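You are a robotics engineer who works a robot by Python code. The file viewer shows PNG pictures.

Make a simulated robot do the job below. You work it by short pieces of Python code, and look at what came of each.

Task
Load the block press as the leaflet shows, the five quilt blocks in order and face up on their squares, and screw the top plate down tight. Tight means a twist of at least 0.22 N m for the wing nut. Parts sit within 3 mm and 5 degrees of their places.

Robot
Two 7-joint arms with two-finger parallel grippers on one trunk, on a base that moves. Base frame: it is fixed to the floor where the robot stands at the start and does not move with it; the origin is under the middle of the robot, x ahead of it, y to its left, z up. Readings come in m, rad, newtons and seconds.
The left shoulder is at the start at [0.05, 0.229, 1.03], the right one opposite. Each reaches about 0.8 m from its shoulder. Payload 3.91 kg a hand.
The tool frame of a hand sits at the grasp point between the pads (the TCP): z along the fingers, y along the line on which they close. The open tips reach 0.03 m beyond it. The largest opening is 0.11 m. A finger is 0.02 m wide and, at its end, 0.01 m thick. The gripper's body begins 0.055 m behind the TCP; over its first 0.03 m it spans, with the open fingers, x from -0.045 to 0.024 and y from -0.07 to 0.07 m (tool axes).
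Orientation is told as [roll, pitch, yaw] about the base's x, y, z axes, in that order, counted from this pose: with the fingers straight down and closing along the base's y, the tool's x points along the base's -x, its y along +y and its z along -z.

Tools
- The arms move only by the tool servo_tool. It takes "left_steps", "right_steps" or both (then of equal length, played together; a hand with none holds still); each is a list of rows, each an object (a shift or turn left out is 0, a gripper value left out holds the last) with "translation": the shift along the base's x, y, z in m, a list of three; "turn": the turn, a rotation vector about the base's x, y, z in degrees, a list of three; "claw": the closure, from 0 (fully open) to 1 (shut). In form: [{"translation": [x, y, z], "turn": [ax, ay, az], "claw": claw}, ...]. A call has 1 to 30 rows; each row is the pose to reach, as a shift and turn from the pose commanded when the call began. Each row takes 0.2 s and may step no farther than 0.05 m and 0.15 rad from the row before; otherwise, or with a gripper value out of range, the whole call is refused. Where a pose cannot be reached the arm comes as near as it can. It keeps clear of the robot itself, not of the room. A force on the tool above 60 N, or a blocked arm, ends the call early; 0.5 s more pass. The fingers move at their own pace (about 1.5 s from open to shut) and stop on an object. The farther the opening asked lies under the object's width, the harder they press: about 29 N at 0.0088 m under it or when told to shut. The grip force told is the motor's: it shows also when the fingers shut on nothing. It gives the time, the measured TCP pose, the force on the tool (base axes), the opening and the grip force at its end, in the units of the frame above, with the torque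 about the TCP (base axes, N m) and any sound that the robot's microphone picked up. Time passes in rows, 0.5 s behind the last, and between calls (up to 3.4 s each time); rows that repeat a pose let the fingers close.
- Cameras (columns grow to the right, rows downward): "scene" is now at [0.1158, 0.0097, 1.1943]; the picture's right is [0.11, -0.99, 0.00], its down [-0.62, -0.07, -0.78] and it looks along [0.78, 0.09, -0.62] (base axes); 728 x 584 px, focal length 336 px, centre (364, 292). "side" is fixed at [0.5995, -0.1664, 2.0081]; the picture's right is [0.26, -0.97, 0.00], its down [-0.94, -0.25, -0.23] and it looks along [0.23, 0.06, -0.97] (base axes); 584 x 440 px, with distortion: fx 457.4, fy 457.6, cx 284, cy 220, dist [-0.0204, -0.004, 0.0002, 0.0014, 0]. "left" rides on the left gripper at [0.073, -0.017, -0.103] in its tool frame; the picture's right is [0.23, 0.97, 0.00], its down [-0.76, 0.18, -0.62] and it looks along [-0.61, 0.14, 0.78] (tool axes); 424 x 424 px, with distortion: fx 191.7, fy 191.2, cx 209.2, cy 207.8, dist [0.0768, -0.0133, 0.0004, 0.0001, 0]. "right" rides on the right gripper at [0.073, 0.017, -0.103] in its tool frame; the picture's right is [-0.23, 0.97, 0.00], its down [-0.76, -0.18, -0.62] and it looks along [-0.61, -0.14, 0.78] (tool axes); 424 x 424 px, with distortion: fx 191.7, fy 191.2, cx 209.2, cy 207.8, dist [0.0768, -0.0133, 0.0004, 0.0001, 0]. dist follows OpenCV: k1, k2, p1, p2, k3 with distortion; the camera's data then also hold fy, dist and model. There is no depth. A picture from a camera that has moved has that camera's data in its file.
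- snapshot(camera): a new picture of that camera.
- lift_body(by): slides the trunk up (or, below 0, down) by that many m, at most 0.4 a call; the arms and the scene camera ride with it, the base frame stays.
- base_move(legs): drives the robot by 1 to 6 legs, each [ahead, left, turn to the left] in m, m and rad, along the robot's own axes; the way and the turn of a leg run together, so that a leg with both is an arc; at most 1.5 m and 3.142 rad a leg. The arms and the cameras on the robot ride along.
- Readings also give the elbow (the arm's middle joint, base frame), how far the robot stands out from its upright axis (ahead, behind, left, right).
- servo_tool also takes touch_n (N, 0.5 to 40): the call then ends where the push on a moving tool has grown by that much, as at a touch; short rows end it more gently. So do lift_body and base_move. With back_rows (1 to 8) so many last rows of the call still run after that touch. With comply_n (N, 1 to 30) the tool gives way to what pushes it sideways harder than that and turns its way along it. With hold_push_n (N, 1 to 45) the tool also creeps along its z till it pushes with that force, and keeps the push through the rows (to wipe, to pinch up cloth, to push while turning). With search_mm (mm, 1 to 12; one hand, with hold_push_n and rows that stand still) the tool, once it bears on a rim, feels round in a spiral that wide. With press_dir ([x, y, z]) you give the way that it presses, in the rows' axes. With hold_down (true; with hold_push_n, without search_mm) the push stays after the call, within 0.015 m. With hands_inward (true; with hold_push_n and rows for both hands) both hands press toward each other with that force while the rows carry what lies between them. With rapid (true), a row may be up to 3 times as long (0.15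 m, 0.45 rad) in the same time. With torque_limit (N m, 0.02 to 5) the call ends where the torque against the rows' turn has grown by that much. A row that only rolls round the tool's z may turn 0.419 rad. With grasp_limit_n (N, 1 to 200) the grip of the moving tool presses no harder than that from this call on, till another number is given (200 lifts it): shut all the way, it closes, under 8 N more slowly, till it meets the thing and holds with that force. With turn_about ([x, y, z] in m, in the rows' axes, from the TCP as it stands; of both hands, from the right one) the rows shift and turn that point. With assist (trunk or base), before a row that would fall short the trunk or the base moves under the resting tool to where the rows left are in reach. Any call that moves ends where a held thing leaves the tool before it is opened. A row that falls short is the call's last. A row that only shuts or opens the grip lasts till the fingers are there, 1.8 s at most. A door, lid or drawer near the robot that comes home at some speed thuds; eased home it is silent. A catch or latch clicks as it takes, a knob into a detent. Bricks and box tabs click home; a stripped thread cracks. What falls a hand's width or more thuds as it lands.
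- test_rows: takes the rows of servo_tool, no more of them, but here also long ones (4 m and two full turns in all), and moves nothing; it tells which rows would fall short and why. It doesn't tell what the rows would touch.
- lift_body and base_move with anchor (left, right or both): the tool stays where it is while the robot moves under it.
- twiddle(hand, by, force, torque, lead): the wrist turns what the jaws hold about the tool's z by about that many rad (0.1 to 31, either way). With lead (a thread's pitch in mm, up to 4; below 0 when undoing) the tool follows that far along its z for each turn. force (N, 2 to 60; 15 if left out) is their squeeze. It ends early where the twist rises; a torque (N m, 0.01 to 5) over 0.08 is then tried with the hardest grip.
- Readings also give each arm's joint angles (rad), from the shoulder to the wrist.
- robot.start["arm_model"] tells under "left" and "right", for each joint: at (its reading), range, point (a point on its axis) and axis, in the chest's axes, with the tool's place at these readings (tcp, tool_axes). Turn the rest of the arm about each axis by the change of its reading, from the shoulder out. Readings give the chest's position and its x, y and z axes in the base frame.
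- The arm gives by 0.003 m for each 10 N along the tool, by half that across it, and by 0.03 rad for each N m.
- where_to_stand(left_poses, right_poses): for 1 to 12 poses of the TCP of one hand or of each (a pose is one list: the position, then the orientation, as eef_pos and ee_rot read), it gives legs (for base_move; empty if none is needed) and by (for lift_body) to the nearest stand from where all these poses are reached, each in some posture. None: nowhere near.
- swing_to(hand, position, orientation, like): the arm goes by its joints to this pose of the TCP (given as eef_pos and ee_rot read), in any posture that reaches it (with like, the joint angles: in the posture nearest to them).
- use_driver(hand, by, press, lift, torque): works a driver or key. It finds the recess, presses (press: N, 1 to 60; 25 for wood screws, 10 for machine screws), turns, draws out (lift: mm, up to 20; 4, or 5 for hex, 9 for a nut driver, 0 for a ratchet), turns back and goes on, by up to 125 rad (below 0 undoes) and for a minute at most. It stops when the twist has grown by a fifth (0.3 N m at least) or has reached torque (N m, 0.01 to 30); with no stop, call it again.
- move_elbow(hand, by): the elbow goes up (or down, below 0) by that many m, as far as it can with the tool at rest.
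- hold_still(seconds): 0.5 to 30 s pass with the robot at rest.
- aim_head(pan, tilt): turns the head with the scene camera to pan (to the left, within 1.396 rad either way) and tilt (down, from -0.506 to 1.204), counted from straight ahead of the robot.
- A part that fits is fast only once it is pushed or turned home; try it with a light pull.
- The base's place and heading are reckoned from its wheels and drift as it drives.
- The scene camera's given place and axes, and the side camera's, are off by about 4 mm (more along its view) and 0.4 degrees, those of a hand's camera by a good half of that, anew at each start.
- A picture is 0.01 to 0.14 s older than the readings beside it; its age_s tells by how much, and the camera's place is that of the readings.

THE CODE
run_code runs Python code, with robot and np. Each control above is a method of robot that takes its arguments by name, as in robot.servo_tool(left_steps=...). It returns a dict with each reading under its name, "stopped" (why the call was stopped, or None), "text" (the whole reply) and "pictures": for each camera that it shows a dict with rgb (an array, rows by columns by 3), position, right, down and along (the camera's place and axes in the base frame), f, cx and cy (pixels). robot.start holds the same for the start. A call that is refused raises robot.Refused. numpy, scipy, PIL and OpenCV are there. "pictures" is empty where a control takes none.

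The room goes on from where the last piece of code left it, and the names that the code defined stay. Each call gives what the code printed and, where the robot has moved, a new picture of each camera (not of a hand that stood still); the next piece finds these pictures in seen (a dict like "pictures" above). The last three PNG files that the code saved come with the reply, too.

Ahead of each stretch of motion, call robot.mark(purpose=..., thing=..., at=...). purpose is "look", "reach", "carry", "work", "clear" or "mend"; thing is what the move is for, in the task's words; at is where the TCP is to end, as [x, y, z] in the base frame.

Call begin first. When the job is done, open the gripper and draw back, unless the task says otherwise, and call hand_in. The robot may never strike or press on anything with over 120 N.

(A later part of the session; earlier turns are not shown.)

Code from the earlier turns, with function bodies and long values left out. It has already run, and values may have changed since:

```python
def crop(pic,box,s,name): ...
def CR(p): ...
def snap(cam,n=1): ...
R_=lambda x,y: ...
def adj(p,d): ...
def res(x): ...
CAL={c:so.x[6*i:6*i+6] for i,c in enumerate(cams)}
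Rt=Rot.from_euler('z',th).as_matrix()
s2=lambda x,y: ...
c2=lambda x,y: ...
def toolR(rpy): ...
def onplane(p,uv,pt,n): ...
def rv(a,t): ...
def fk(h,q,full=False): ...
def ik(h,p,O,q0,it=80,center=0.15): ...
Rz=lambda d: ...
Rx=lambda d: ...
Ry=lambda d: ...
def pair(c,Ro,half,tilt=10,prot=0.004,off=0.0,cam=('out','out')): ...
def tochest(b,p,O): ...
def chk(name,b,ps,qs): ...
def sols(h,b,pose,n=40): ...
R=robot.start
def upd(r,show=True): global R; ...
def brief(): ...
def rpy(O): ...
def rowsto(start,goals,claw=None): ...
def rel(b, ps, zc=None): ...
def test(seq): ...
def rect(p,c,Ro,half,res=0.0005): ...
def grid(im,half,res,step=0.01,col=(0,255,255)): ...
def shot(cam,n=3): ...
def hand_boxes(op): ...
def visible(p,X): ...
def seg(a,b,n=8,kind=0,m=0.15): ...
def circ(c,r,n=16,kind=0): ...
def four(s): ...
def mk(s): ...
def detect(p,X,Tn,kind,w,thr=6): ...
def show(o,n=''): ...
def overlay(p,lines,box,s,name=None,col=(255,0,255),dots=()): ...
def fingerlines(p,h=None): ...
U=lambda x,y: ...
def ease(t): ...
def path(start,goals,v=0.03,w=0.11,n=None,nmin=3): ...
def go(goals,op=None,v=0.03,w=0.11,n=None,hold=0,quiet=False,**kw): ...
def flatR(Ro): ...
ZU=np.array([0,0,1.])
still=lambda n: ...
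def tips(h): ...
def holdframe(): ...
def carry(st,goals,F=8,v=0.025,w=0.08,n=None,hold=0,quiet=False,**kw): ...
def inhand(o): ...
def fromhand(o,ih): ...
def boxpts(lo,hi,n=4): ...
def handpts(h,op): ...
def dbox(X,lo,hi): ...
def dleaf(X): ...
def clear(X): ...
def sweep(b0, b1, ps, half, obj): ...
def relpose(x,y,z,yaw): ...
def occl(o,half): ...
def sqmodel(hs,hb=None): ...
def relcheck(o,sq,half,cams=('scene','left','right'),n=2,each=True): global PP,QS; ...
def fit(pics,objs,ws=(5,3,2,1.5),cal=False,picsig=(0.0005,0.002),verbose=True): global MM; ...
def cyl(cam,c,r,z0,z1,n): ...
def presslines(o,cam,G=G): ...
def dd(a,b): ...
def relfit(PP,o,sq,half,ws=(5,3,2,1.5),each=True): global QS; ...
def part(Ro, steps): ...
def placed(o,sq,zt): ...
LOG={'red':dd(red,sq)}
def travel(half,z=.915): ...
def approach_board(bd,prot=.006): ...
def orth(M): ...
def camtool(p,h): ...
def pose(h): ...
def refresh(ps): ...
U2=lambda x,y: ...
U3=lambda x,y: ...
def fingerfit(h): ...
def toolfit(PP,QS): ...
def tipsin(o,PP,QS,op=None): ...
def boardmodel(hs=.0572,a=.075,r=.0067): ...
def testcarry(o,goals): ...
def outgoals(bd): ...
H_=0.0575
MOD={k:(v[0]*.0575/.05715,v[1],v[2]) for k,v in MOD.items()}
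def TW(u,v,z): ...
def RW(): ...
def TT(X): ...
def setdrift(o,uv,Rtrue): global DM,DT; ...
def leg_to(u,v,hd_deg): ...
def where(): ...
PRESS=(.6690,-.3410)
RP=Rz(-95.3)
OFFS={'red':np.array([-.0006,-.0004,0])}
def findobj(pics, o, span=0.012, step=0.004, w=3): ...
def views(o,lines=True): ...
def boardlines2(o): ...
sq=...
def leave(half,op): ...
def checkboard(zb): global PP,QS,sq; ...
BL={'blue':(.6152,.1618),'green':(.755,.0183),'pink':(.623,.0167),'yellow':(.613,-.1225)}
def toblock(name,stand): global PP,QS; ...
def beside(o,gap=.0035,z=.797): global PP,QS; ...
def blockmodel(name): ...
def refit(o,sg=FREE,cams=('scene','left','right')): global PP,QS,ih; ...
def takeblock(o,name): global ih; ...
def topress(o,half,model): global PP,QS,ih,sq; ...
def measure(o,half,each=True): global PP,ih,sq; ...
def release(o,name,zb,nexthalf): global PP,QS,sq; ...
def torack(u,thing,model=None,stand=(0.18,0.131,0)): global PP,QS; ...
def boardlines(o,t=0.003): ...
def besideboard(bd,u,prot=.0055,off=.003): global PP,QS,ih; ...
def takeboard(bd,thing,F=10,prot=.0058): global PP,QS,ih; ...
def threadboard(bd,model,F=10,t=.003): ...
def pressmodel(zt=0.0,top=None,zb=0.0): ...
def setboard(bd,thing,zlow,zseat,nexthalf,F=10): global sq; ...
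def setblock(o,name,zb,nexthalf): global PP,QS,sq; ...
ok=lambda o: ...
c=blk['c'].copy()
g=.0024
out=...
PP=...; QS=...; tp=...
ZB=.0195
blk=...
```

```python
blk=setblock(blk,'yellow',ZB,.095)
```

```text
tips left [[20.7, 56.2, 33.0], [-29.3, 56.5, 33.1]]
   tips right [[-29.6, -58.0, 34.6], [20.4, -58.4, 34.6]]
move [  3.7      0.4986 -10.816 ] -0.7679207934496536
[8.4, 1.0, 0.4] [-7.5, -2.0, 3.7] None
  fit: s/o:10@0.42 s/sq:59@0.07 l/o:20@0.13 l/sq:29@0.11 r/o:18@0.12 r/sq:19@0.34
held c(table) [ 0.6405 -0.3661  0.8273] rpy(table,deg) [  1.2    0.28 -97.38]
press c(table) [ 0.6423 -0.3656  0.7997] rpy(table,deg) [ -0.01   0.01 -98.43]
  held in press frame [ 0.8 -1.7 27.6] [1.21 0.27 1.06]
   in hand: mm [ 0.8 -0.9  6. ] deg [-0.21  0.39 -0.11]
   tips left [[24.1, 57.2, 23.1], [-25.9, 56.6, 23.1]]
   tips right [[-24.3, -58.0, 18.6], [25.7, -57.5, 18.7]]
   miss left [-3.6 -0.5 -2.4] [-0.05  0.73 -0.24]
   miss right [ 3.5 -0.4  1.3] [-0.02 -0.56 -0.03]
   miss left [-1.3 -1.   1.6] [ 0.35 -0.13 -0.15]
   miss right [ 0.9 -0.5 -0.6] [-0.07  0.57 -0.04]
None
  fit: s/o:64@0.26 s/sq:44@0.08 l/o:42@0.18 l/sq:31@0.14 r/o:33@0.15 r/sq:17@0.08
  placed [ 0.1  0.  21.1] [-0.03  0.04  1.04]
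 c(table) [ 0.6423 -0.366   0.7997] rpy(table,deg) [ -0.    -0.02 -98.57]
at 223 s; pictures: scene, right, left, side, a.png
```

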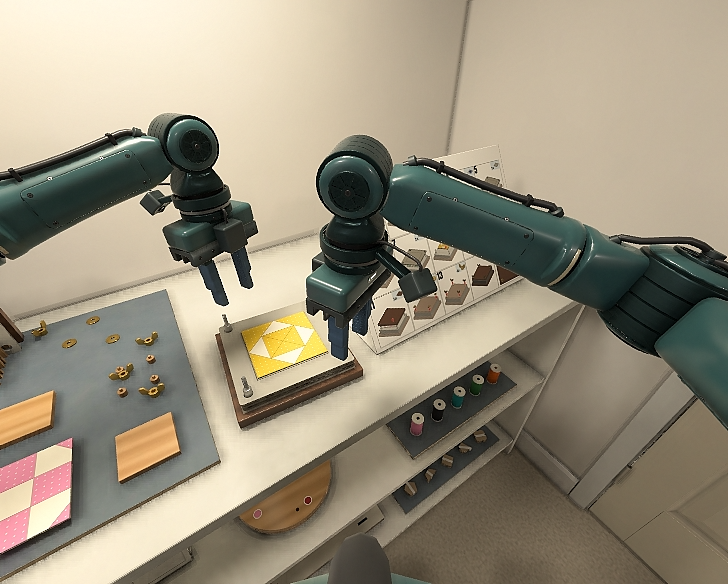

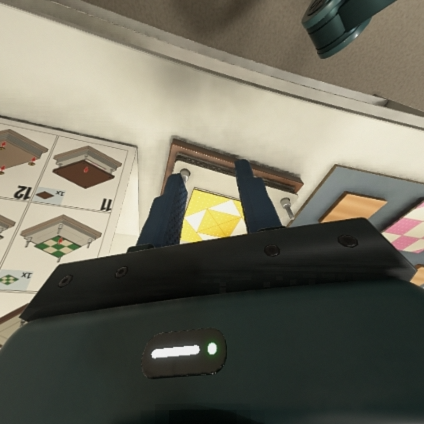

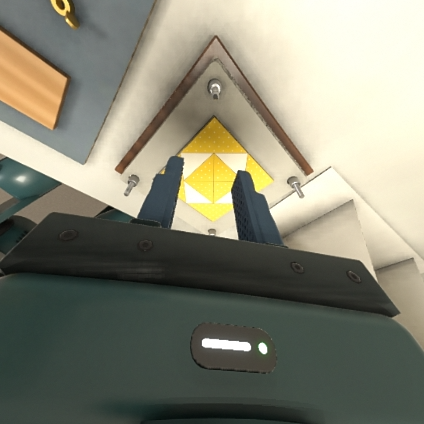

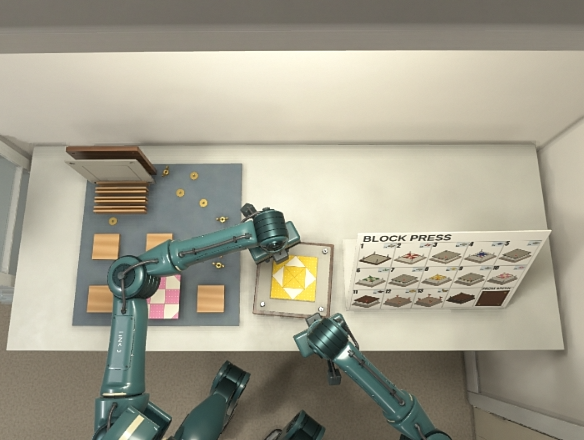

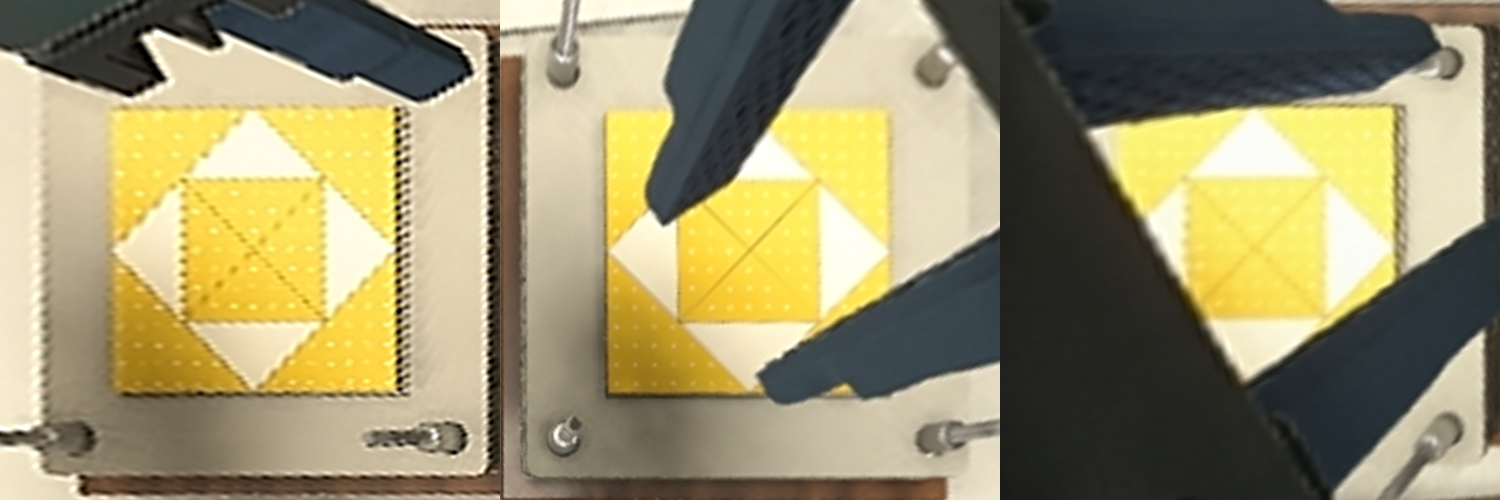

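```python
PP=[shot(c,4) for c in ('scene','left','right')]
def boardtop(cam):
    s=[]
    for k in range(4):
        d=Rz(90*k)@np.array([1.,0,0]); Rk=Rz(90*k)
        if cam@d<.088: s+=[(Rk@x,Rk@t,kd) for x,t,kd in seg((.09,-.084),(.09,.084),20,m=.02)]
        if cam@d>.065: s+=[(Rk@x,Rk@t,kd) for x,t,kd in seg((H_,-H_),(H_,H_),14,kind=1,m=.04)] if k==3 else []
    return mk(s)
for z0 in (.7975,):
    c0=sq['c'].copy(); c0[2]=z0
    ob={'y':dict(blk,model=blockmodel('yellow'),c=c0+ZU*.0228,R=sq['R'],sig=[.003,.003,.0015,.002,.002,.03]),
        'sq':dict(sq,c=c0,model=pressmodel(ZB,None,ZB),mask=None,sig=[.003,.003,.0003,.002,.002,.02]),
        'b':dict(model=boardtop,c=c0+ZU*.0195,R=sq['R'],sig=[.002,.002,.0005,.003,.003,.01])}
    out,_,QS=fit(PP,ob,picsig=(.001,.003),ws=(3,2,1.5)); print('yellow/press',*dd(out['y'],out['sq']),'board/press',*dd(out['b'],out['sq']),'yellow/board',*dd(out['y'],out['b'])); show(out['sq'])
sq=out['sq']
W=lambda o,h,z=0:[o['c']+o['R']@np.array([a*h,b*h,z]) for a,b in ((1,1),(1,-1),(-1,-1),(-1,1),(1,1))]
L=[W(sq,H_,.0228),W(sq,.09,.0195)]+[l for i,l in enumerate(presslines(sq,0)[:12]) if i%3]
overlay(QS[1],L,(105,25,325,245),5.5,'a.png'); overlay(QS[0],L,(205,290,375,435),8,'b.png'); crop(snap('side',4),(245,230,345,330),10,'c.png')
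```

```text
fit: s/y:89@0.26 s/sq:44@0.09 s/b:47@0.09 l/y:65@0.27 l/sq:28@0.12 l/b:10@0.20 r/y:37@0.18 r/sq:19@0.16 r/b:9@0.19
yellow/press [ 0.5  0.1 21.6] [-0.02  0.03  0.54] board/press [-0.4  0.4 19.8] [-0.26 -0.06  0.02] yellow/board [ 1.  -0.3  1.8] [0.23 0.09 0.52]
 c(table) [ 0.6426 -0.3658  0.7975] rpy(table,deg) [ -0.01  -0.03 -98.38]
at 223 s; pictures: a.png, b.png, c.png
```

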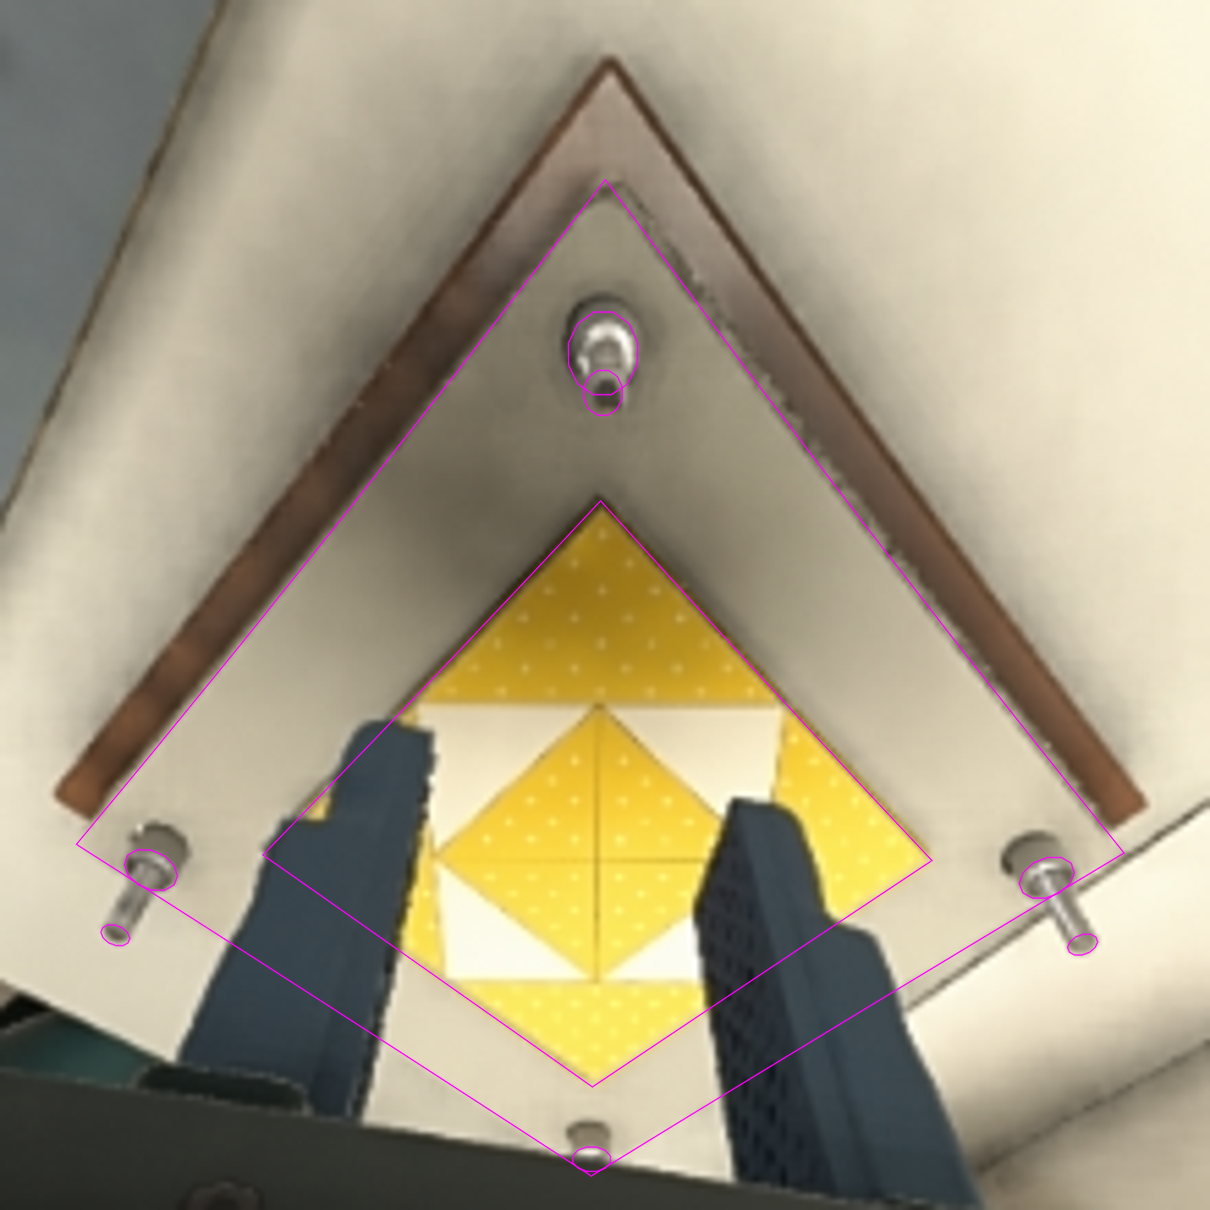

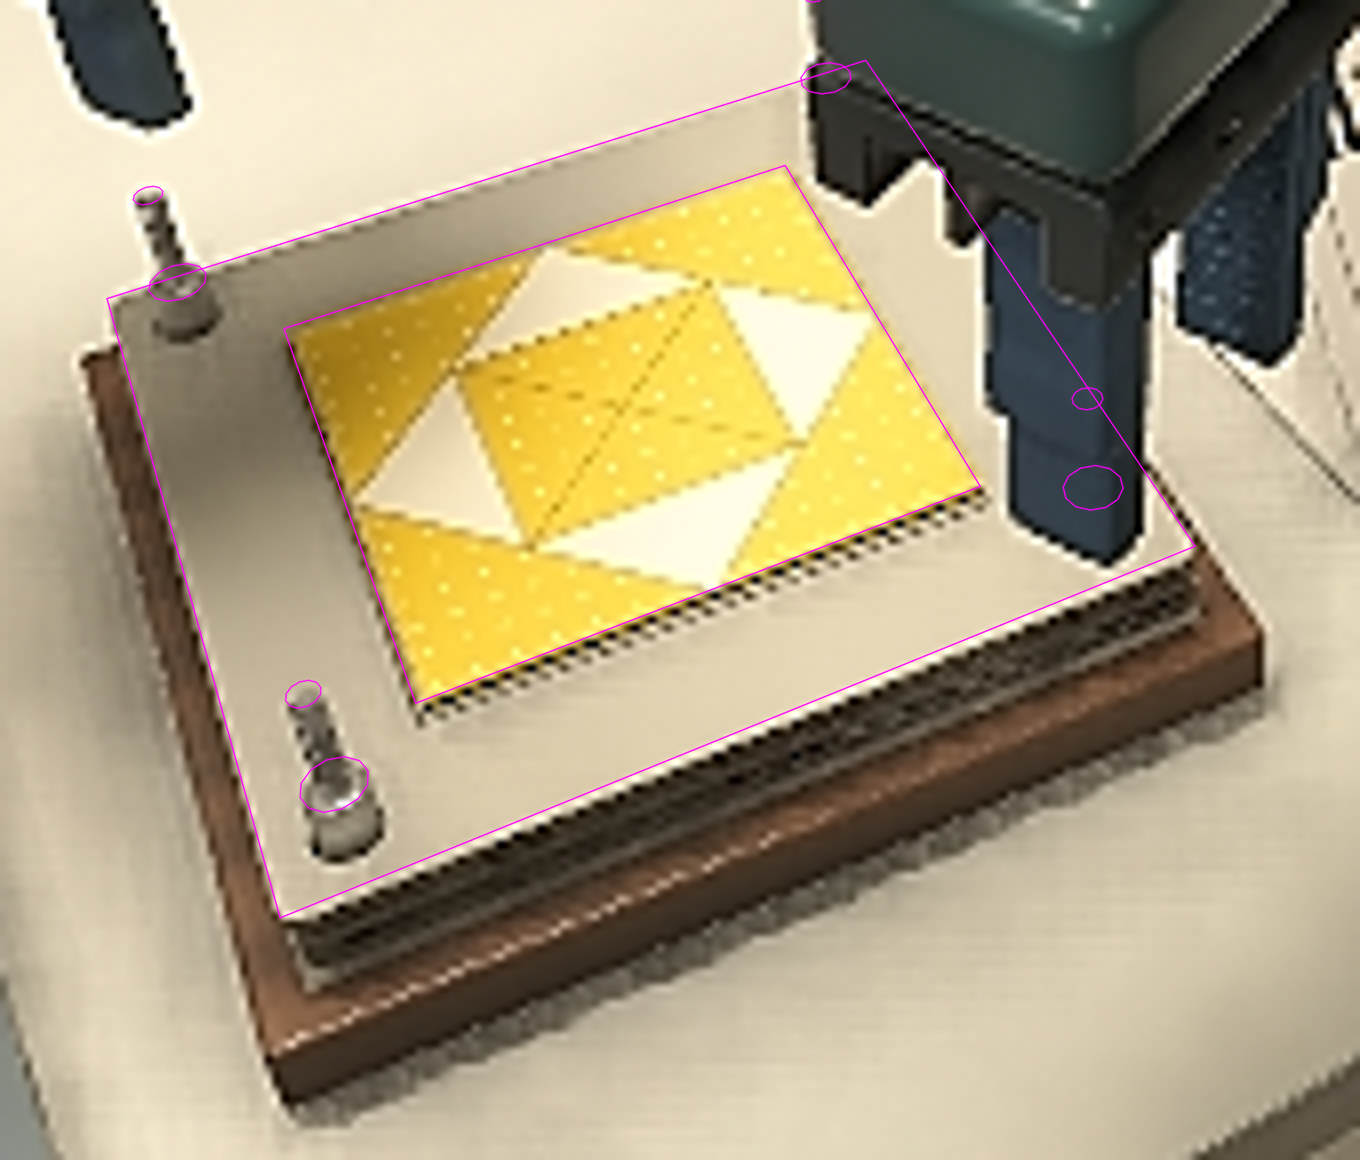

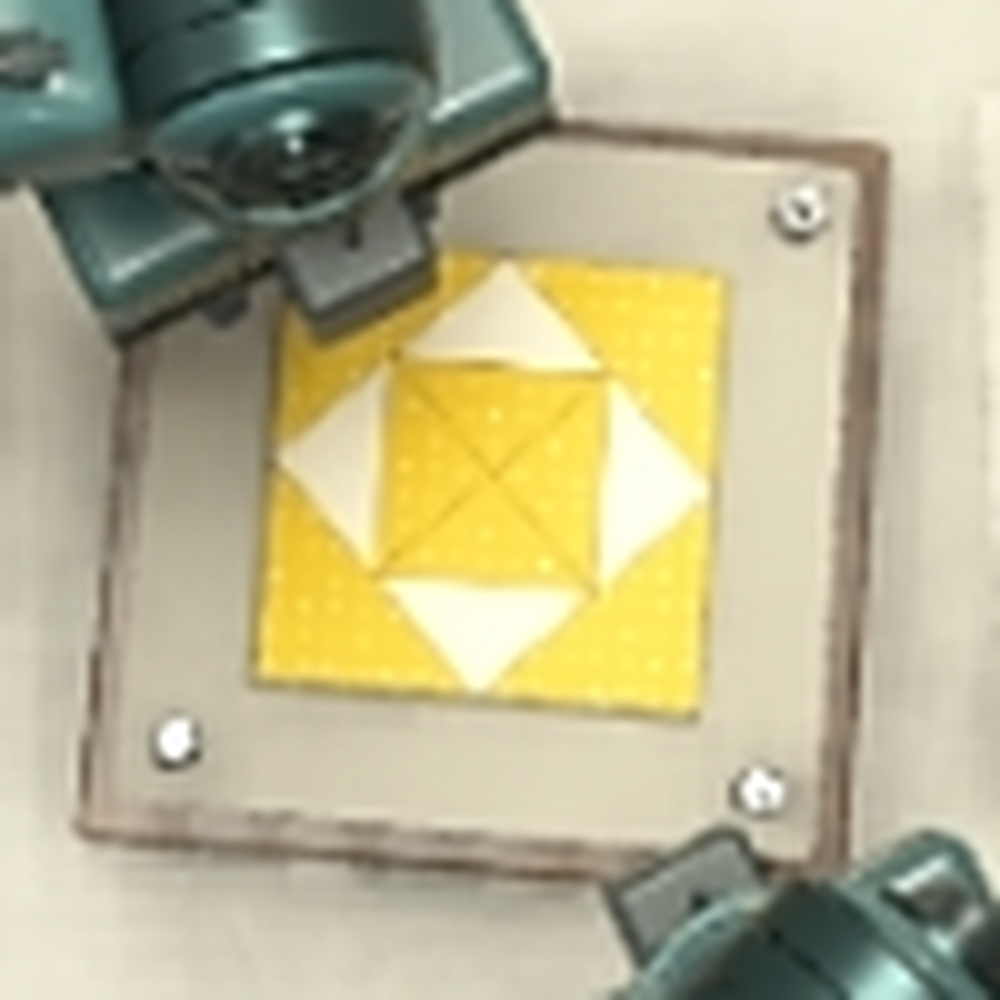

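```python
OFFS['yellow']=np.array([.0005,.0001,0]); LOG['yellow']=dd(out['y'],out['sq'])
def relfit(PP,o,sq,half,ws=(5,3,2,1.5),each=True):
    global QS
    s=dict(sq,c=np.r_[sq['c'][:2],.7975],mask=occl(o,half),sig=[.004,.004,.0004,.002,.002,.02])
    out,_,QS=fit(PP,{'o':o,'sq':s},ws=ws,picsig=(.001,.003)); show(out['o'],'held'); show(out['sq'],'press')
    print('  held in press frame',*dd(out['o'],out['sq']))
    if each:
        for p,q in zip(PP,QS):
            p0=adj(p,CAL[p['cam']]); Tm=CR(p0)@CR(q).T
            oo={k:dict(out[k],c=p0['position']+Tm@(out[k]['c']-q['position']),R=Tm@out[k]['R'],sig=[.003,.003,.0003,.002,.002,.02]) for k in out}
            e,_,_=fit([p],oo,ws=(2.5,1.5),verbose=False); print('    ',p['cam'],*dd(e['o'],e['sq']),'cam shift',((q['position']-p0['position'])@Rt*1000).round(1))
    return out['o'],out['sq']
setdrift(sq,PRESS,RP)
bd=torack(.939,'fourth board')
print(TT(R['left_elbow']),TT(R['right_elbow']))
if abs(TT(bd['c'])[0]-.939)<.008 and min(R['left_elbow'][2],R['right_elbow'][2])>.95: bd=besideboard(bd,.939,prot=.0075)
```

```text
drift [-9.7  8.4  0. ] -3.08
None
t 230.6 stopped None base [0.1406, 0.1766, 0.204] chest z 1.0708
  left [0.7607 0.4226 0.9188] [ 1.364 -0.015 -1.429] F [-1.0, 0.8, -0.9] T [0.0, 0.01, -0.02] op 0.0398 0.1 
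      q [1.155, 0.548, -1.354, 1.62, -0.098, -0.986, -0.133] elb [0.361, 0.606, 0.9626]
  right [0.8111 0.2069 0.9188] [-1.362 -0.018  1.85 ] F [0.0, -1.2, -1.0] T [-0.01, 0.02, -0.03] op 0.0399 0.1 
      q [1.401, 0.539, -1.688, 1.593, -0.035, -0.974, 0.119] elb [0.5268, -0.1201, 1.0188]
  extra: []
   miss left [ 0.6  0.8 -0.6] [-0.15 -0.11 -0.08]
   miss right [ 1.1 -0.1 -1.1] [0.27 0.01 0.  ]
   coarse [(146, 0, -4), (142, 0, -8), (102, -4, -4)]
  fit: s/o:102@0.09 l/o:32@0.05 r/o:38@0.05
[0.9385 0.1266 0.8767] [-0.57  0.08 -0.09]
[0.4877 0.5066 0.9626] [ 0.4976 -0.2382  1.0188]
   drift [-12.2  11.8   0. ] -3.65
stand (true table frame) [0.1827 0.131 ] 0.2
t 232.7 stopped None base [0.1406, 0.1766, 0.204] chest z 1.0703
  left [0.8382 0.4273 0.8823] [ 1.564  0.004 -1.434] F [-0.6, -0.3, -0.4] T [0.03, -0.01, 0.02] op 0.0398 0.2 
      q [1.079, 0.314, -1.321, 1.1, -0.607, -0.702, 0.201] elb [0.3882, 0.5388, 0.9316]
  right [0.8806 0.2238 0.881 ] [-1.567  0.     1.843] F [-1.4, 0.0, -0.5] T [-0.04, 0.0, -0.01] op 0.0399 0.0 
      q [1.26, 0.33, -1.669, 1.091, -0.499, -0.784, 0.442] elb [0.5278, -0.0597, 0.9759]
  extra: []
   miss left [-0.7  0.5  0.7] [0.05 0.3  0.31]
   miss right [-1.5  0.7  0.4] [-0.15  0.09  0.04]
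  fit: s/o:102@0.09 l/o:31@0.10 r/o:31@0.09
[0.9397 0.132  0.8771]
   tips left [[27.5, 94.2, -4.9], [-22.3, 94.3, -4.6]]
   tips right [[-21.8, -92.8, -6.4], [28.1, -92.8, -6.5]]
   in hand: mm [-3.  -0.8  5.6] deg [-0.13 -0.23  0.13]
at 233 s; pictures: scene, right, left, side, a.png, b.png
```

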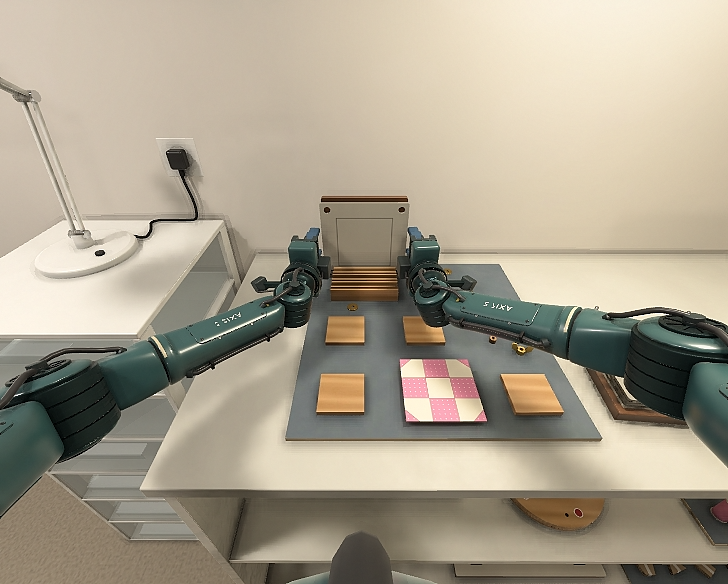

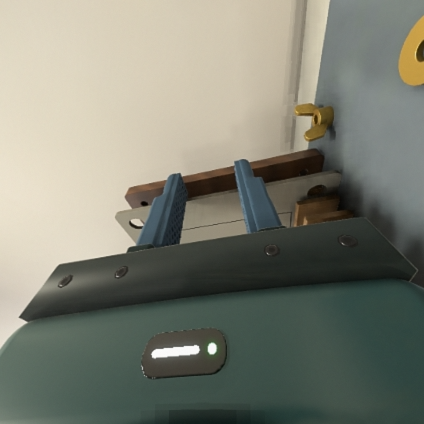

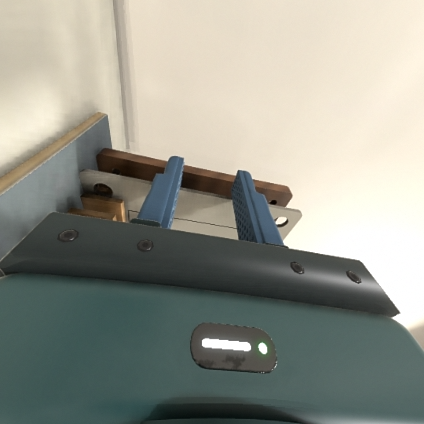

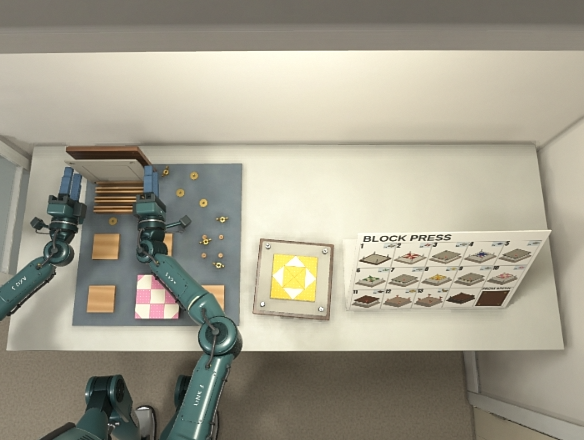

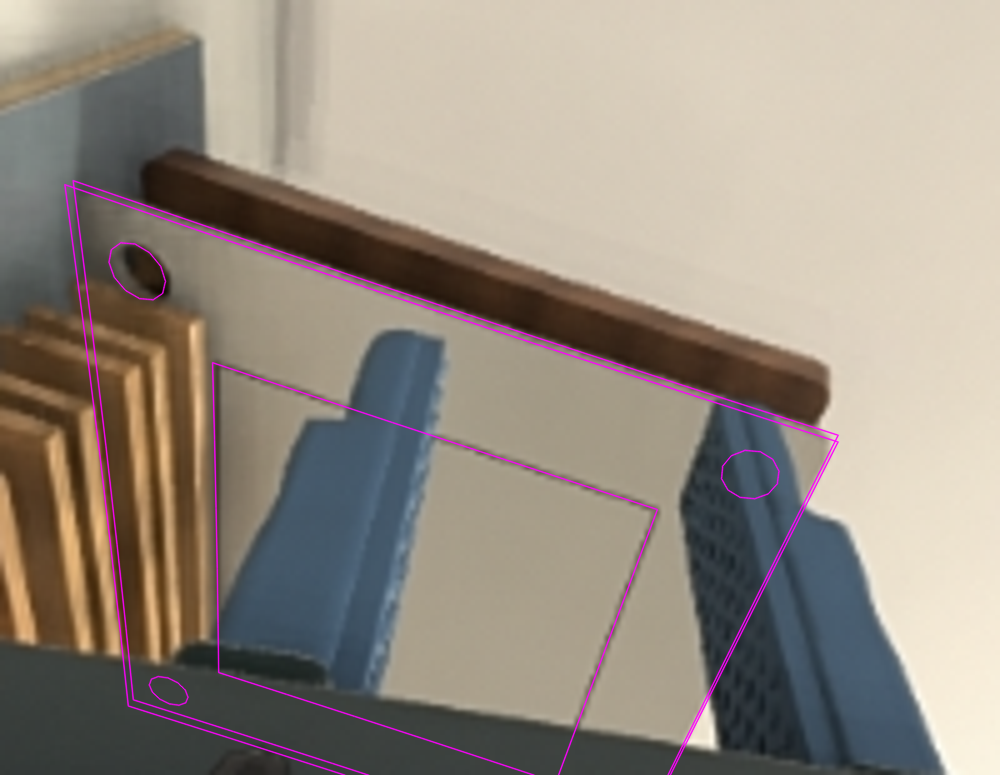

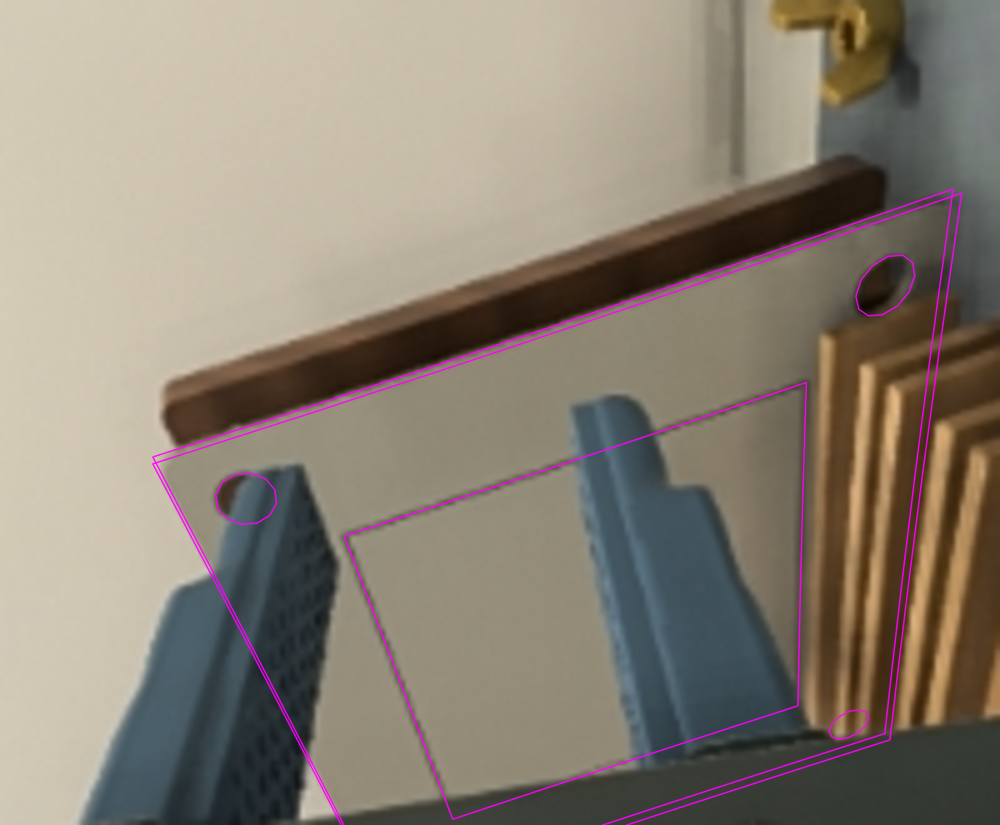

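```python
bd=takeboard(bd,'fourth board')
if ok(bd): bd=threadboard(bd,pressmodel(.0222,'yellow',.0195))
```

```text
tips left [[27.5, 94.2, -4.9], [-22.3, 94.3, -4.6]]
   tips right [[-21.8, -92.8, -6.4], [28.1, -92.8, -6.5]]
[-2.2, 9.9, -0.2] [0.2, -11.8, 0.7] None
   in hand: mm [-4.  -0.5  6.9] deg [-0.21 -0.27 -0.01]
  fit: s/o:99@0.09 l/o:32@0.08 r/o:33@0.12
 c(table) [0.9386 0.0873 0.8777] rpy(table,deg) [  3.57 -89.51  -7.72]
   in hand: mm [-3.4  0.4  5.9] deg [-0.31  0.17 -0.01]
   tips left [[27.6, 90.0, -4.8], [-22.2, 90.1, -4.8]]
   tips right [[-21.3, -91.2, -6.7], [28.6, -91.1, -6.5]]
[-2.2, 10.7, -0.2] [1.4, -8.9, -0.5] None
  fit: s/o:127@0.09 l/o:37@0.10 r/o:39@0.09
 c(table) [0.9388 0.0872 0.9241] rpy(table,deg) [ 14.63 -89.02 -18.4 ]
   in hand: mm [-3.1  0.3  5.8] deg [-0.23  0.56  0.23]
   tips left [[27.5, 90.0, -4.7], [-22.3, 90.0, -5.1]]
   tips right [[-21.5, -91.0, -7.0], [28.4, -90.8, -6.5]]
every row is in reach
t 242.0 stopped None base [0.1406, 0.1766, 0.204] chest z 1.0703
  left [0.6174 0.4777 0.9324] [ 0.013 -0.049 -1.883] F [4.0, 10.0, -0.7] T [0.25, -0.12, 0.11] op 0.04 0.7 
      q [1.463, 0.632, -1.232, 1.44, 1.489, -1.805, -1.295] elb [0.365, 0.6304, 1.0479]
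  right [0.5574 0.2843 0.9296] [-0.015 -0.051  1.264] F [-4.9, -9.9, -0.9] T [-0.22, 0.17, 0.03] op 0.0401 0.1 
      q [1.436, 0.182, -1.255, 1.625, 1.415, -1.824, 0.333] elb [0.5424, -0.0126, 1.0334]
  extra: []
  fit: s/o:85@0.05 l/o:38@0.08 r/o:38@0.11
 c(table) [0.6641 0.2158 0.9071] rpy(table,deg) [  0.46  -0.25 -32.93]
   in hand: mm [-3.   0.7  6. ] deg [-0.43  0.57 -0.15]
   tips left [[27.6, 89.9, -5.1], [-22.4, 89.9, -5.6]]
   tips right [[-21.4, -90.9, -6.8], [28.7, -90.9, -6.3]]
None [9.0, 6.7, -0.5] [-8.5, -6.7, -0.8]
  fit: s/o:82@0.04 l/o:40@0.10 r/o:37@0.12
 c(table) [ 0.5887 -0.3597  0.907 ] rpy(table,deg) [  0.6   -0.26 -65.87]
   in hand: mm [-3.   0.8  6. ] deg [-0.69  0.56 -0.14]
   tips left [[27.6, 89.7, -5.2], [-22.3, 89.8, -5.6]]
   tips right [[-21.5, -90.9, -6.8], [28.6, -90.9, -6.3]]
   coarse [(62, 4, 0), (55, 0, 0), (52, 4, 4)]
  fit: s/sq:22@0.14 l/sq:65@0.09 r/sq:8@0.05
press c(table) [ 0.6385 -0.3707  0.7978] rpy(table,deg) [  0.     0.   -99.11]
   drift [-9.8 11.9  0. ] -3.81
stand (true table frame) [ 0.1599 -0.1695] -32.8
None
  fit: s/o:44@0.09 s/sq:15@0.16 l/o:38@0.11 l/sq:6@0.27 r/o:37@0.14
held c(table) [ 0.6385 -0.3674  0.8627] rpy(table,deg) [  0.32  -0.04 -99.46]
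press c(table) [ 0.6395 -0.3707  0.7975] rpy(table,deg) [ -0.     0.01 -99.04]
  held in press frame [-3.1 -1.5 65.2] [ 0.33 -0.06 -0.42]
     scene [-3.  -2.1 65.2] [ 0.31 -0.1  -0.48] cam shift [ 0.3  0.1 -1.5]
     left [-3.  -1.5 65.2] [ 0.31 -0.05 -0.38] cam shift [-0.2  0.  -0.3]
     right [-3.1 -1.5 65.2] [ 0.34 -0.05 -0.38] cam shift [ 0.  -0.1  0.6]
   in hand: mm [-3.   0.6  6.1] deg [-0.62  0.64 -0.34]
None [10.4, 0.7, -0.2] [-10.0, -0.1, -0.9]
  fit: s/o:41@0.20 s/sq:35@0.06 l/o:39@0.10 l/sq:15@0.08 r/o:34@0.08 r/sq:15@0.10
held c(table) [ 0.639  -0.3722  0.8365] rpy(table,deg) [ -0.22   0.19 -98.76]
press c(table) [ 0.6385 -0.3717  0.7975] rpy(table,deg) [  0.     0.   -99.07]
  held in press frame [ 0.4  0.6 39. ] [-0.23  0.19  0.31]
     scene [ 0.4  0.7 39. ] [-0.24  0.17  0.24] cam shift [-0.4 -0.5 -0.6]
     left [ 0.5  0.6 39. ] [-0.24  0.2   0.41] cam shift [-0.5 -0.6 -0.4]
     right [ 0.4  0.3 39. ] [-0.22  0.19  0.62] cam shift [0.6 0.8 0.6]
   in hand: mm [-3.2  0.8  6.2] deg [-0.67  0.72 -1.03]
at 250 s; pictures: scene, right, left, side
```

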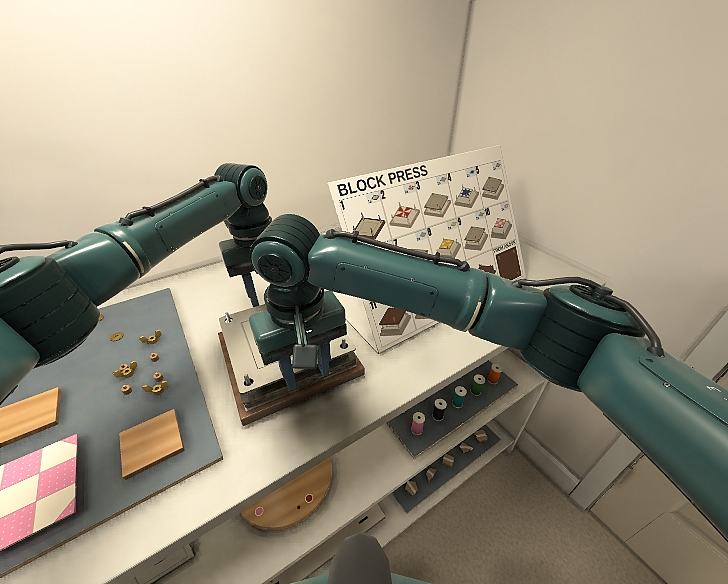

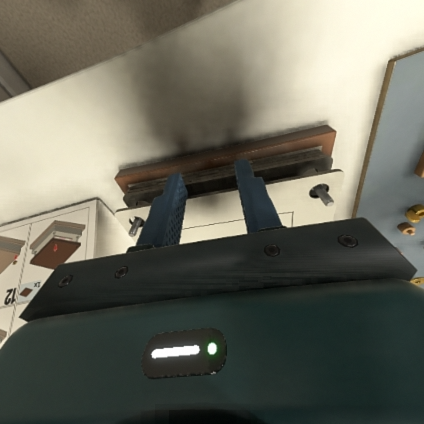

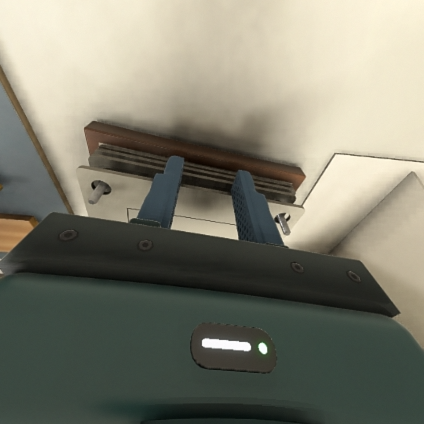

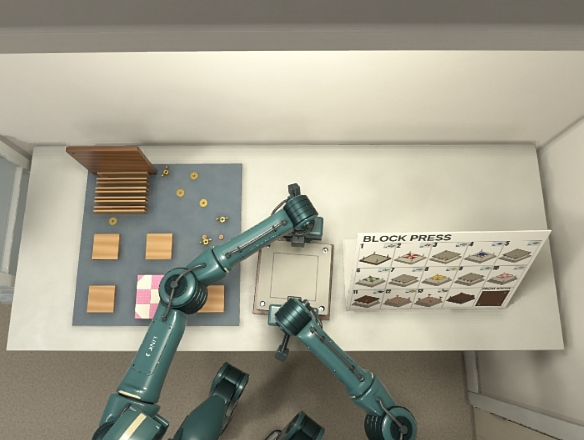

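```python
KEEP38=(PP,QS,dict(sq),dict(bd))
bd=setboard(bd,'fourth board',.0192,.0255,.062)
```

```text
None [9.2, 0.6, 0.0] [-9.3, -1.1, 1.7]
  fit: s/o:45@0.08 s/sq:42@0.07 l/o:38@0.19 l/sq:18@0.13 r/o:36@0.14 r/sq:18@0.17
held c(table) [ 0.6376 -0.3708  0.8254] rpy(table,deg) [ -0.45   0.26 -98.99]
press c(table) [ 0.6375 -0.371   0.7975] rpy(table,deg) [  0.    -0.01 -99.09]
  held in press frame [-0.3 -0.  27.9] [-0.45  0.27  0.11]
   in hand: mm [-3.   0.7  6.2] deg [-0.03  0.77 -0.66]
   tips left [[27.0, 89.8, 21.9], [-23.1, 89.6, 21.3]]
   tips right [[-21.4, -91.2, 21.9], [28.7, -91.0, 22.2]]
   miss left [-3.2 -0.   2.1] [ 0.19  0.37 -0.7 ]
   miss right [ 3.1 -0.7 -0.4] [-0.24 -0.78 -0.29]
   miss left [ 0.   0.6 -2.2] [-0.19 -0.02  0.07]
   miss right [-1.   0.4 -0.8] [-0.28 -0.08  0.3 ]
None
  fit: s/o:65@0.04 s/sq:48@0.11 l/o:80@0.04 l/sq:71@0.09 r/o:20@0.05 r/sq:41@0.09
  board on press [ 0.5 -0.8 25.8] [-0.   -0.   -0.05]
 c(table) [ 0.6381 -0.3705  0.7975] rpy(table,deg) [  0.01   0.03 -99.03]
at 255 s; pictures: scene, right, left, side, a.png
```

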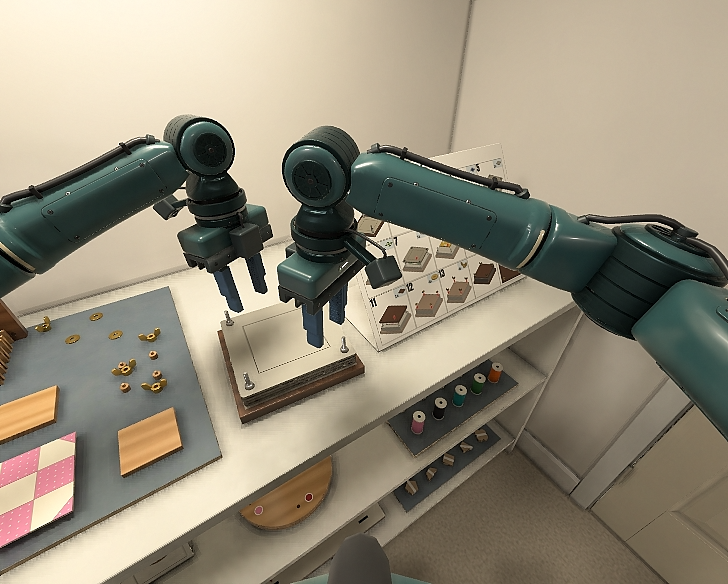

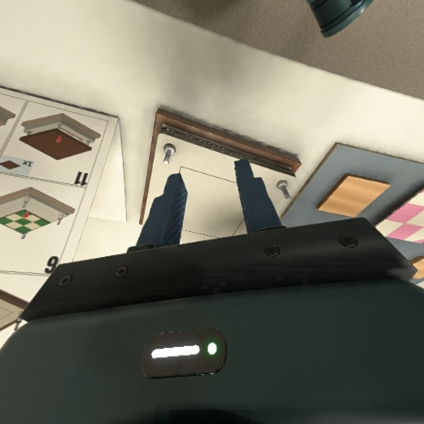

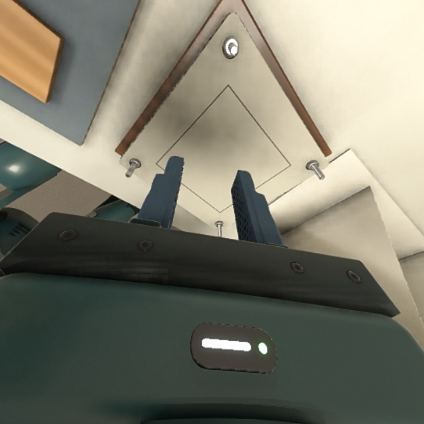

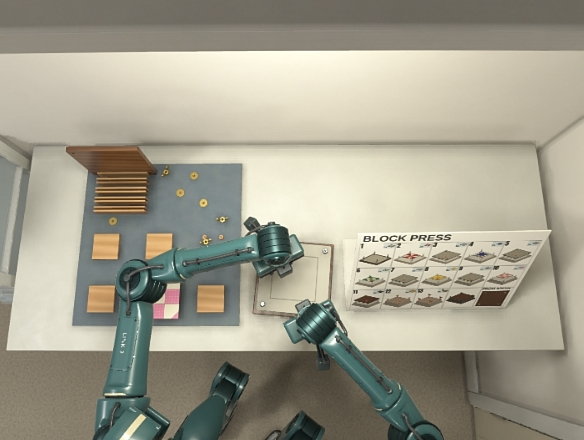

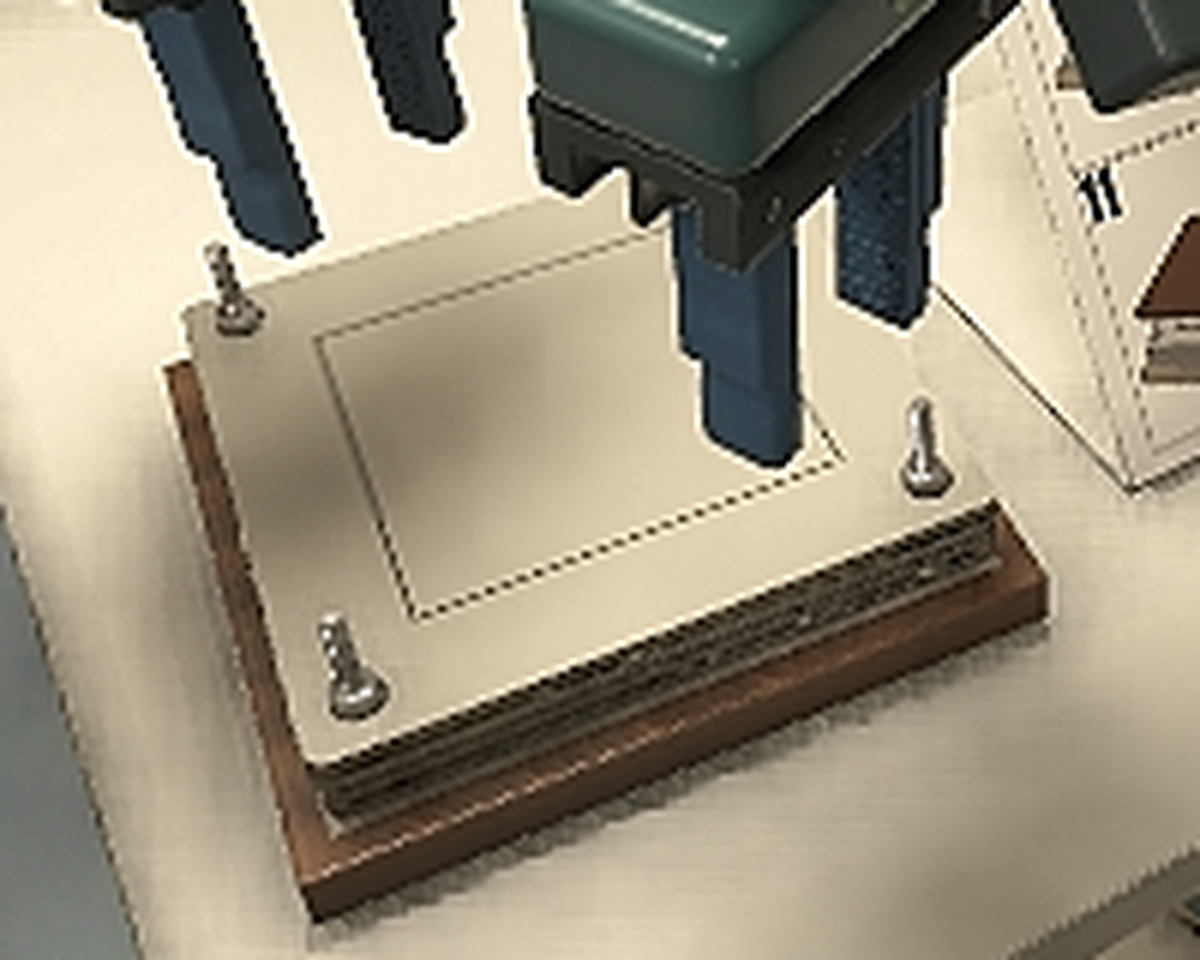

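```python
blk=toblock('pink',(0.17,-0.06,-5))
blk=beside(blk); tp=tipsin(blk,PP,QS)
if all(-.008<tp[h][:,2].mean()<-.004 and .058<abs(tp[h][:,1].mean())<.064 for h in tp):
    blk=takeblock(blk,'pink')
    ZB=.0255
    if ok(blk):
        blk=topress(blk,H_,pressmodel(ZB,'square',ZB))
        carry((blk['c'],blk['R']),[(sq['c']+ZU*.082,sq['R']),(sq['c']+ZU*(ZB+.02),sq['R'])],v=0.02,w=0.06)
        blk=measure(blk,H_); tipsin(sq,PP,QS)
```

```text
None
   coarse [(121, 0, 0), (97, 0, -4), (90, 4, 0)]
  fit: s/o:60@0.22 l/o:32@0.12 r/o:49@0.15
pink c(table) [ 0.6167 -0.0117  0.7972] rpy(table,deg) [ 0.    0.   -4.35]
   drift [-10.1  14.7   0. ] -4.15
stand (true table frame) [ 0.1644 -0.0607] -4.9
t 260.0 stopped None base [0.1629, -0.0132, 0.107] chest z 1.069
  left [0.5842 0.2204 0.821 ] [-0.001 -0.066 -1.383] F [0.6, -0.4, 0.4] T [0.02, 0.01, 0.02] op 0.0399 0.0 
      q [1.234, 0.822, -1.335, 1.866, 1.377, -1.56, -0.476] elb [0.38, 0.4563, 0.9992]
  right [0.6136 0.0787 0.8204] [-0.004 -0.069  1.761] F [-0.6, -0.3, 0.2] T [0.0, 0.0, -0.04] op 0.04 0.1 
      q [1.321, 0.138, -1.436, 1.447, 1.333, -1.571, -0.37] elb [0.5418, -0.2256, 0.9961]
  extra: []
   miss left [-0.2 -0.3  0.2] [ 0.13 -0.13 -0.13]
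   miss right [-1.5  0.1  0.1] [-0.15 -0.09  0.16]
  fit: s/o:44@0.25 l/o:5@0.05 r/o:12@0.09
 c(table) [ 0.6154 -0.0133  0.799 ] rpy(table,deg) [ 0.01 -0.   -4.51]
   tips left [[25.2, 62.0, -8.0], [-24.7, 62.0, -8.0]]
   tips right [[-24.4, -58.8, -7.8], [25.6, -58.6, -7.7]]
   tips left [[25.2, 62.0, -8.0], [-24.7, 62.0, -8.0]]
   tips right [[-24.4, -58.8, -7.8], [25.6, -58.6, -7.7]]
   in hand: mm [-0.3 -1.5  7.9] deg [-0.05  0.1   0.52]
[-1.3, 7.0, 0.6] [0.4, -6.0, 0.7] None
  fit: s/o:57@0.22 l/o:25@0.24 r/o:22@0.12
 c(table) [ 0.6173 -0.0119  0.7965] rpy(table,deg) [ 0.38  0.09 -4.31]
   in hand: mm [0.5 0.3 6. ] deg [-0.04  0.14 -0.68]
   tips left [[23.8, 57.6, -6.0], [-26.1, 57.5, -6.1]]
   tips right [[-24.6, -58.2, -5.8], [25.4, -58.3, -5.6]]
t 264.6 stopped None base [0.1629, -0.0132, 0.107] chest z 1.069
  left [0.6531 0.2115 0.9293] [-0.002 -0.069 -1.985] F [2.4, 8.2, 0.4] T [0.16, -0.14, -0.14] op 0.0402 0.6 
      q [1.456, 0.614, -1.25, 1.518, 1.527, -1.796, -1.199] elb [0.4373, 0.4094, 1.048]
  right [0.5993 0.0865 0.9287] [-0.005 -0.051  1.154] F [-2.0, -8.0, 0.2] T [-0.16, 0.1, -0.04] op 0.0402 0.5 
      q [1.463, 0.089, -1.285, 1.496, 1.415, -1.791, 0.321] elb [0.5477, -0.2125, 1.0391]
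  extra: []
  fit: s/o:30@0.25 l/o:24@0.23 r/o:21@0.11
 c(table) [ 0.6431 -0.0201  0.9049] rpy(table,deg) [ -0.4   -0.05 -39.14]
   in hand: mm [0.4 0.6 6. ] deg [ 0.19 -0.   -0.9 ]
   tips left [[24.0, 57.3, -6.2], [-26.2, 57.1, -6.0]]
   tips right [[-24.6, -58.6, -6.0], [25.6, -58.6, -5.8]]
None [6.1, 6.0, 0.6] [-6.9, -7.0, 1.0]
  fit: s/o:27@0.15 l/o:24@0.16 r/o:20@0.13
 c(table) [ 0.5909 -0.3604  0.905 ] rpy(table,deg) [  0.37  -0.37 -66.68]
   in hand: mm [0.3 0.7 6.1] deg [-0.2  -0.18 -1.03]
   tips left [[24.0, 57.3, -6.5], [-26.1, 57.2, -6.2]]
   tips right [[-24.7, -58.1, -5.9], [25.5, -58.2, -5.9]]
   coarse [(175, 0, 0), (122, 0, -8), (119, 0, -4)]
  fit: s/sq:72@0.12 l/sq:77@0.11 r/sq:39@0.08
press c(table) [ 0.6364 -0.3719  0.7987] rpy(table,deg) [  0.     0.   -99.14]
   drift [-11.4  10.6   0. ] -3.84
stand (true table frame) [ 0.1644 -0.1608] -32.9
t 274.8 stopped None base [0.1815, -0.1149, -0.376] chest z 1.0698
  left [ 0.7788 -0.1824  0.8681] [-0.005 -0.074 -3.036] F [6.6, 2.7, -0.6] T [-0.02, -0.21, -0.1] op 0.0402 0.3 
      q [1.417, 0.403, -1.314, 1.08, 1.419, -1.712, -2.002] elb [0.6226, 0.063, 1.0303]
  right [ 0.6426 -0.1974  0.8683] [ 0.004 -0.045  0.103] F [-6.4, -1.7, 0.0] T [-0.03, 0.16, -0.05] op 0.0402 0.1 
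      q [1.368, -0.073, -1.34, 1.276, 1.272, -1.709, 0.815] elb [0.4423, -0.4228, 1.0116]
  extra: []
  fit: s/o:8@0.61 s/sq:66@0.08 l/o:23@0.40 l/sq:33@0.13 r/o:19@0.12 r/sq:33@0.13
held c(table) [ 0.6377 -0.3693  0.8445] rpy(table,deg) [ -1.03  -0.5  -99.29]
press c(table) [ 0.6377 -0.3715  0.7976] rpy(table,deg) [  0.01  -0.01 -99.04]
  held in press frame [-2.2 -0.3 46.9] [-1.05 -0.49 -0.25]
     scene [-3.3  0.1 46.8] [-1.04 -0.48 -0.33] cam shift [ 0.3 -0.5 -1. ]
     left [-1.9 -0.9 46.7] [-1.07 -0.49  0.06] cam shift [ 0.1 -0.6 -1.4]
     right [-2.2  0.  47. ] [-1.05 -0.48 -0.25] cam shift [-0.3  0.6  0.8]
   in hand: mm [0.1 1.2 6.2] deg [-1.06 -0.82 -1.34]
   tips left [[22.2, 55.8, 39.0], [-28.0, 56.0, 39.4]]
   tips right [[-27.0, -58.7, 41.6], [23.2, -58.8, 41.4]]
at 275 s; pictures: scene, right, left, side
```

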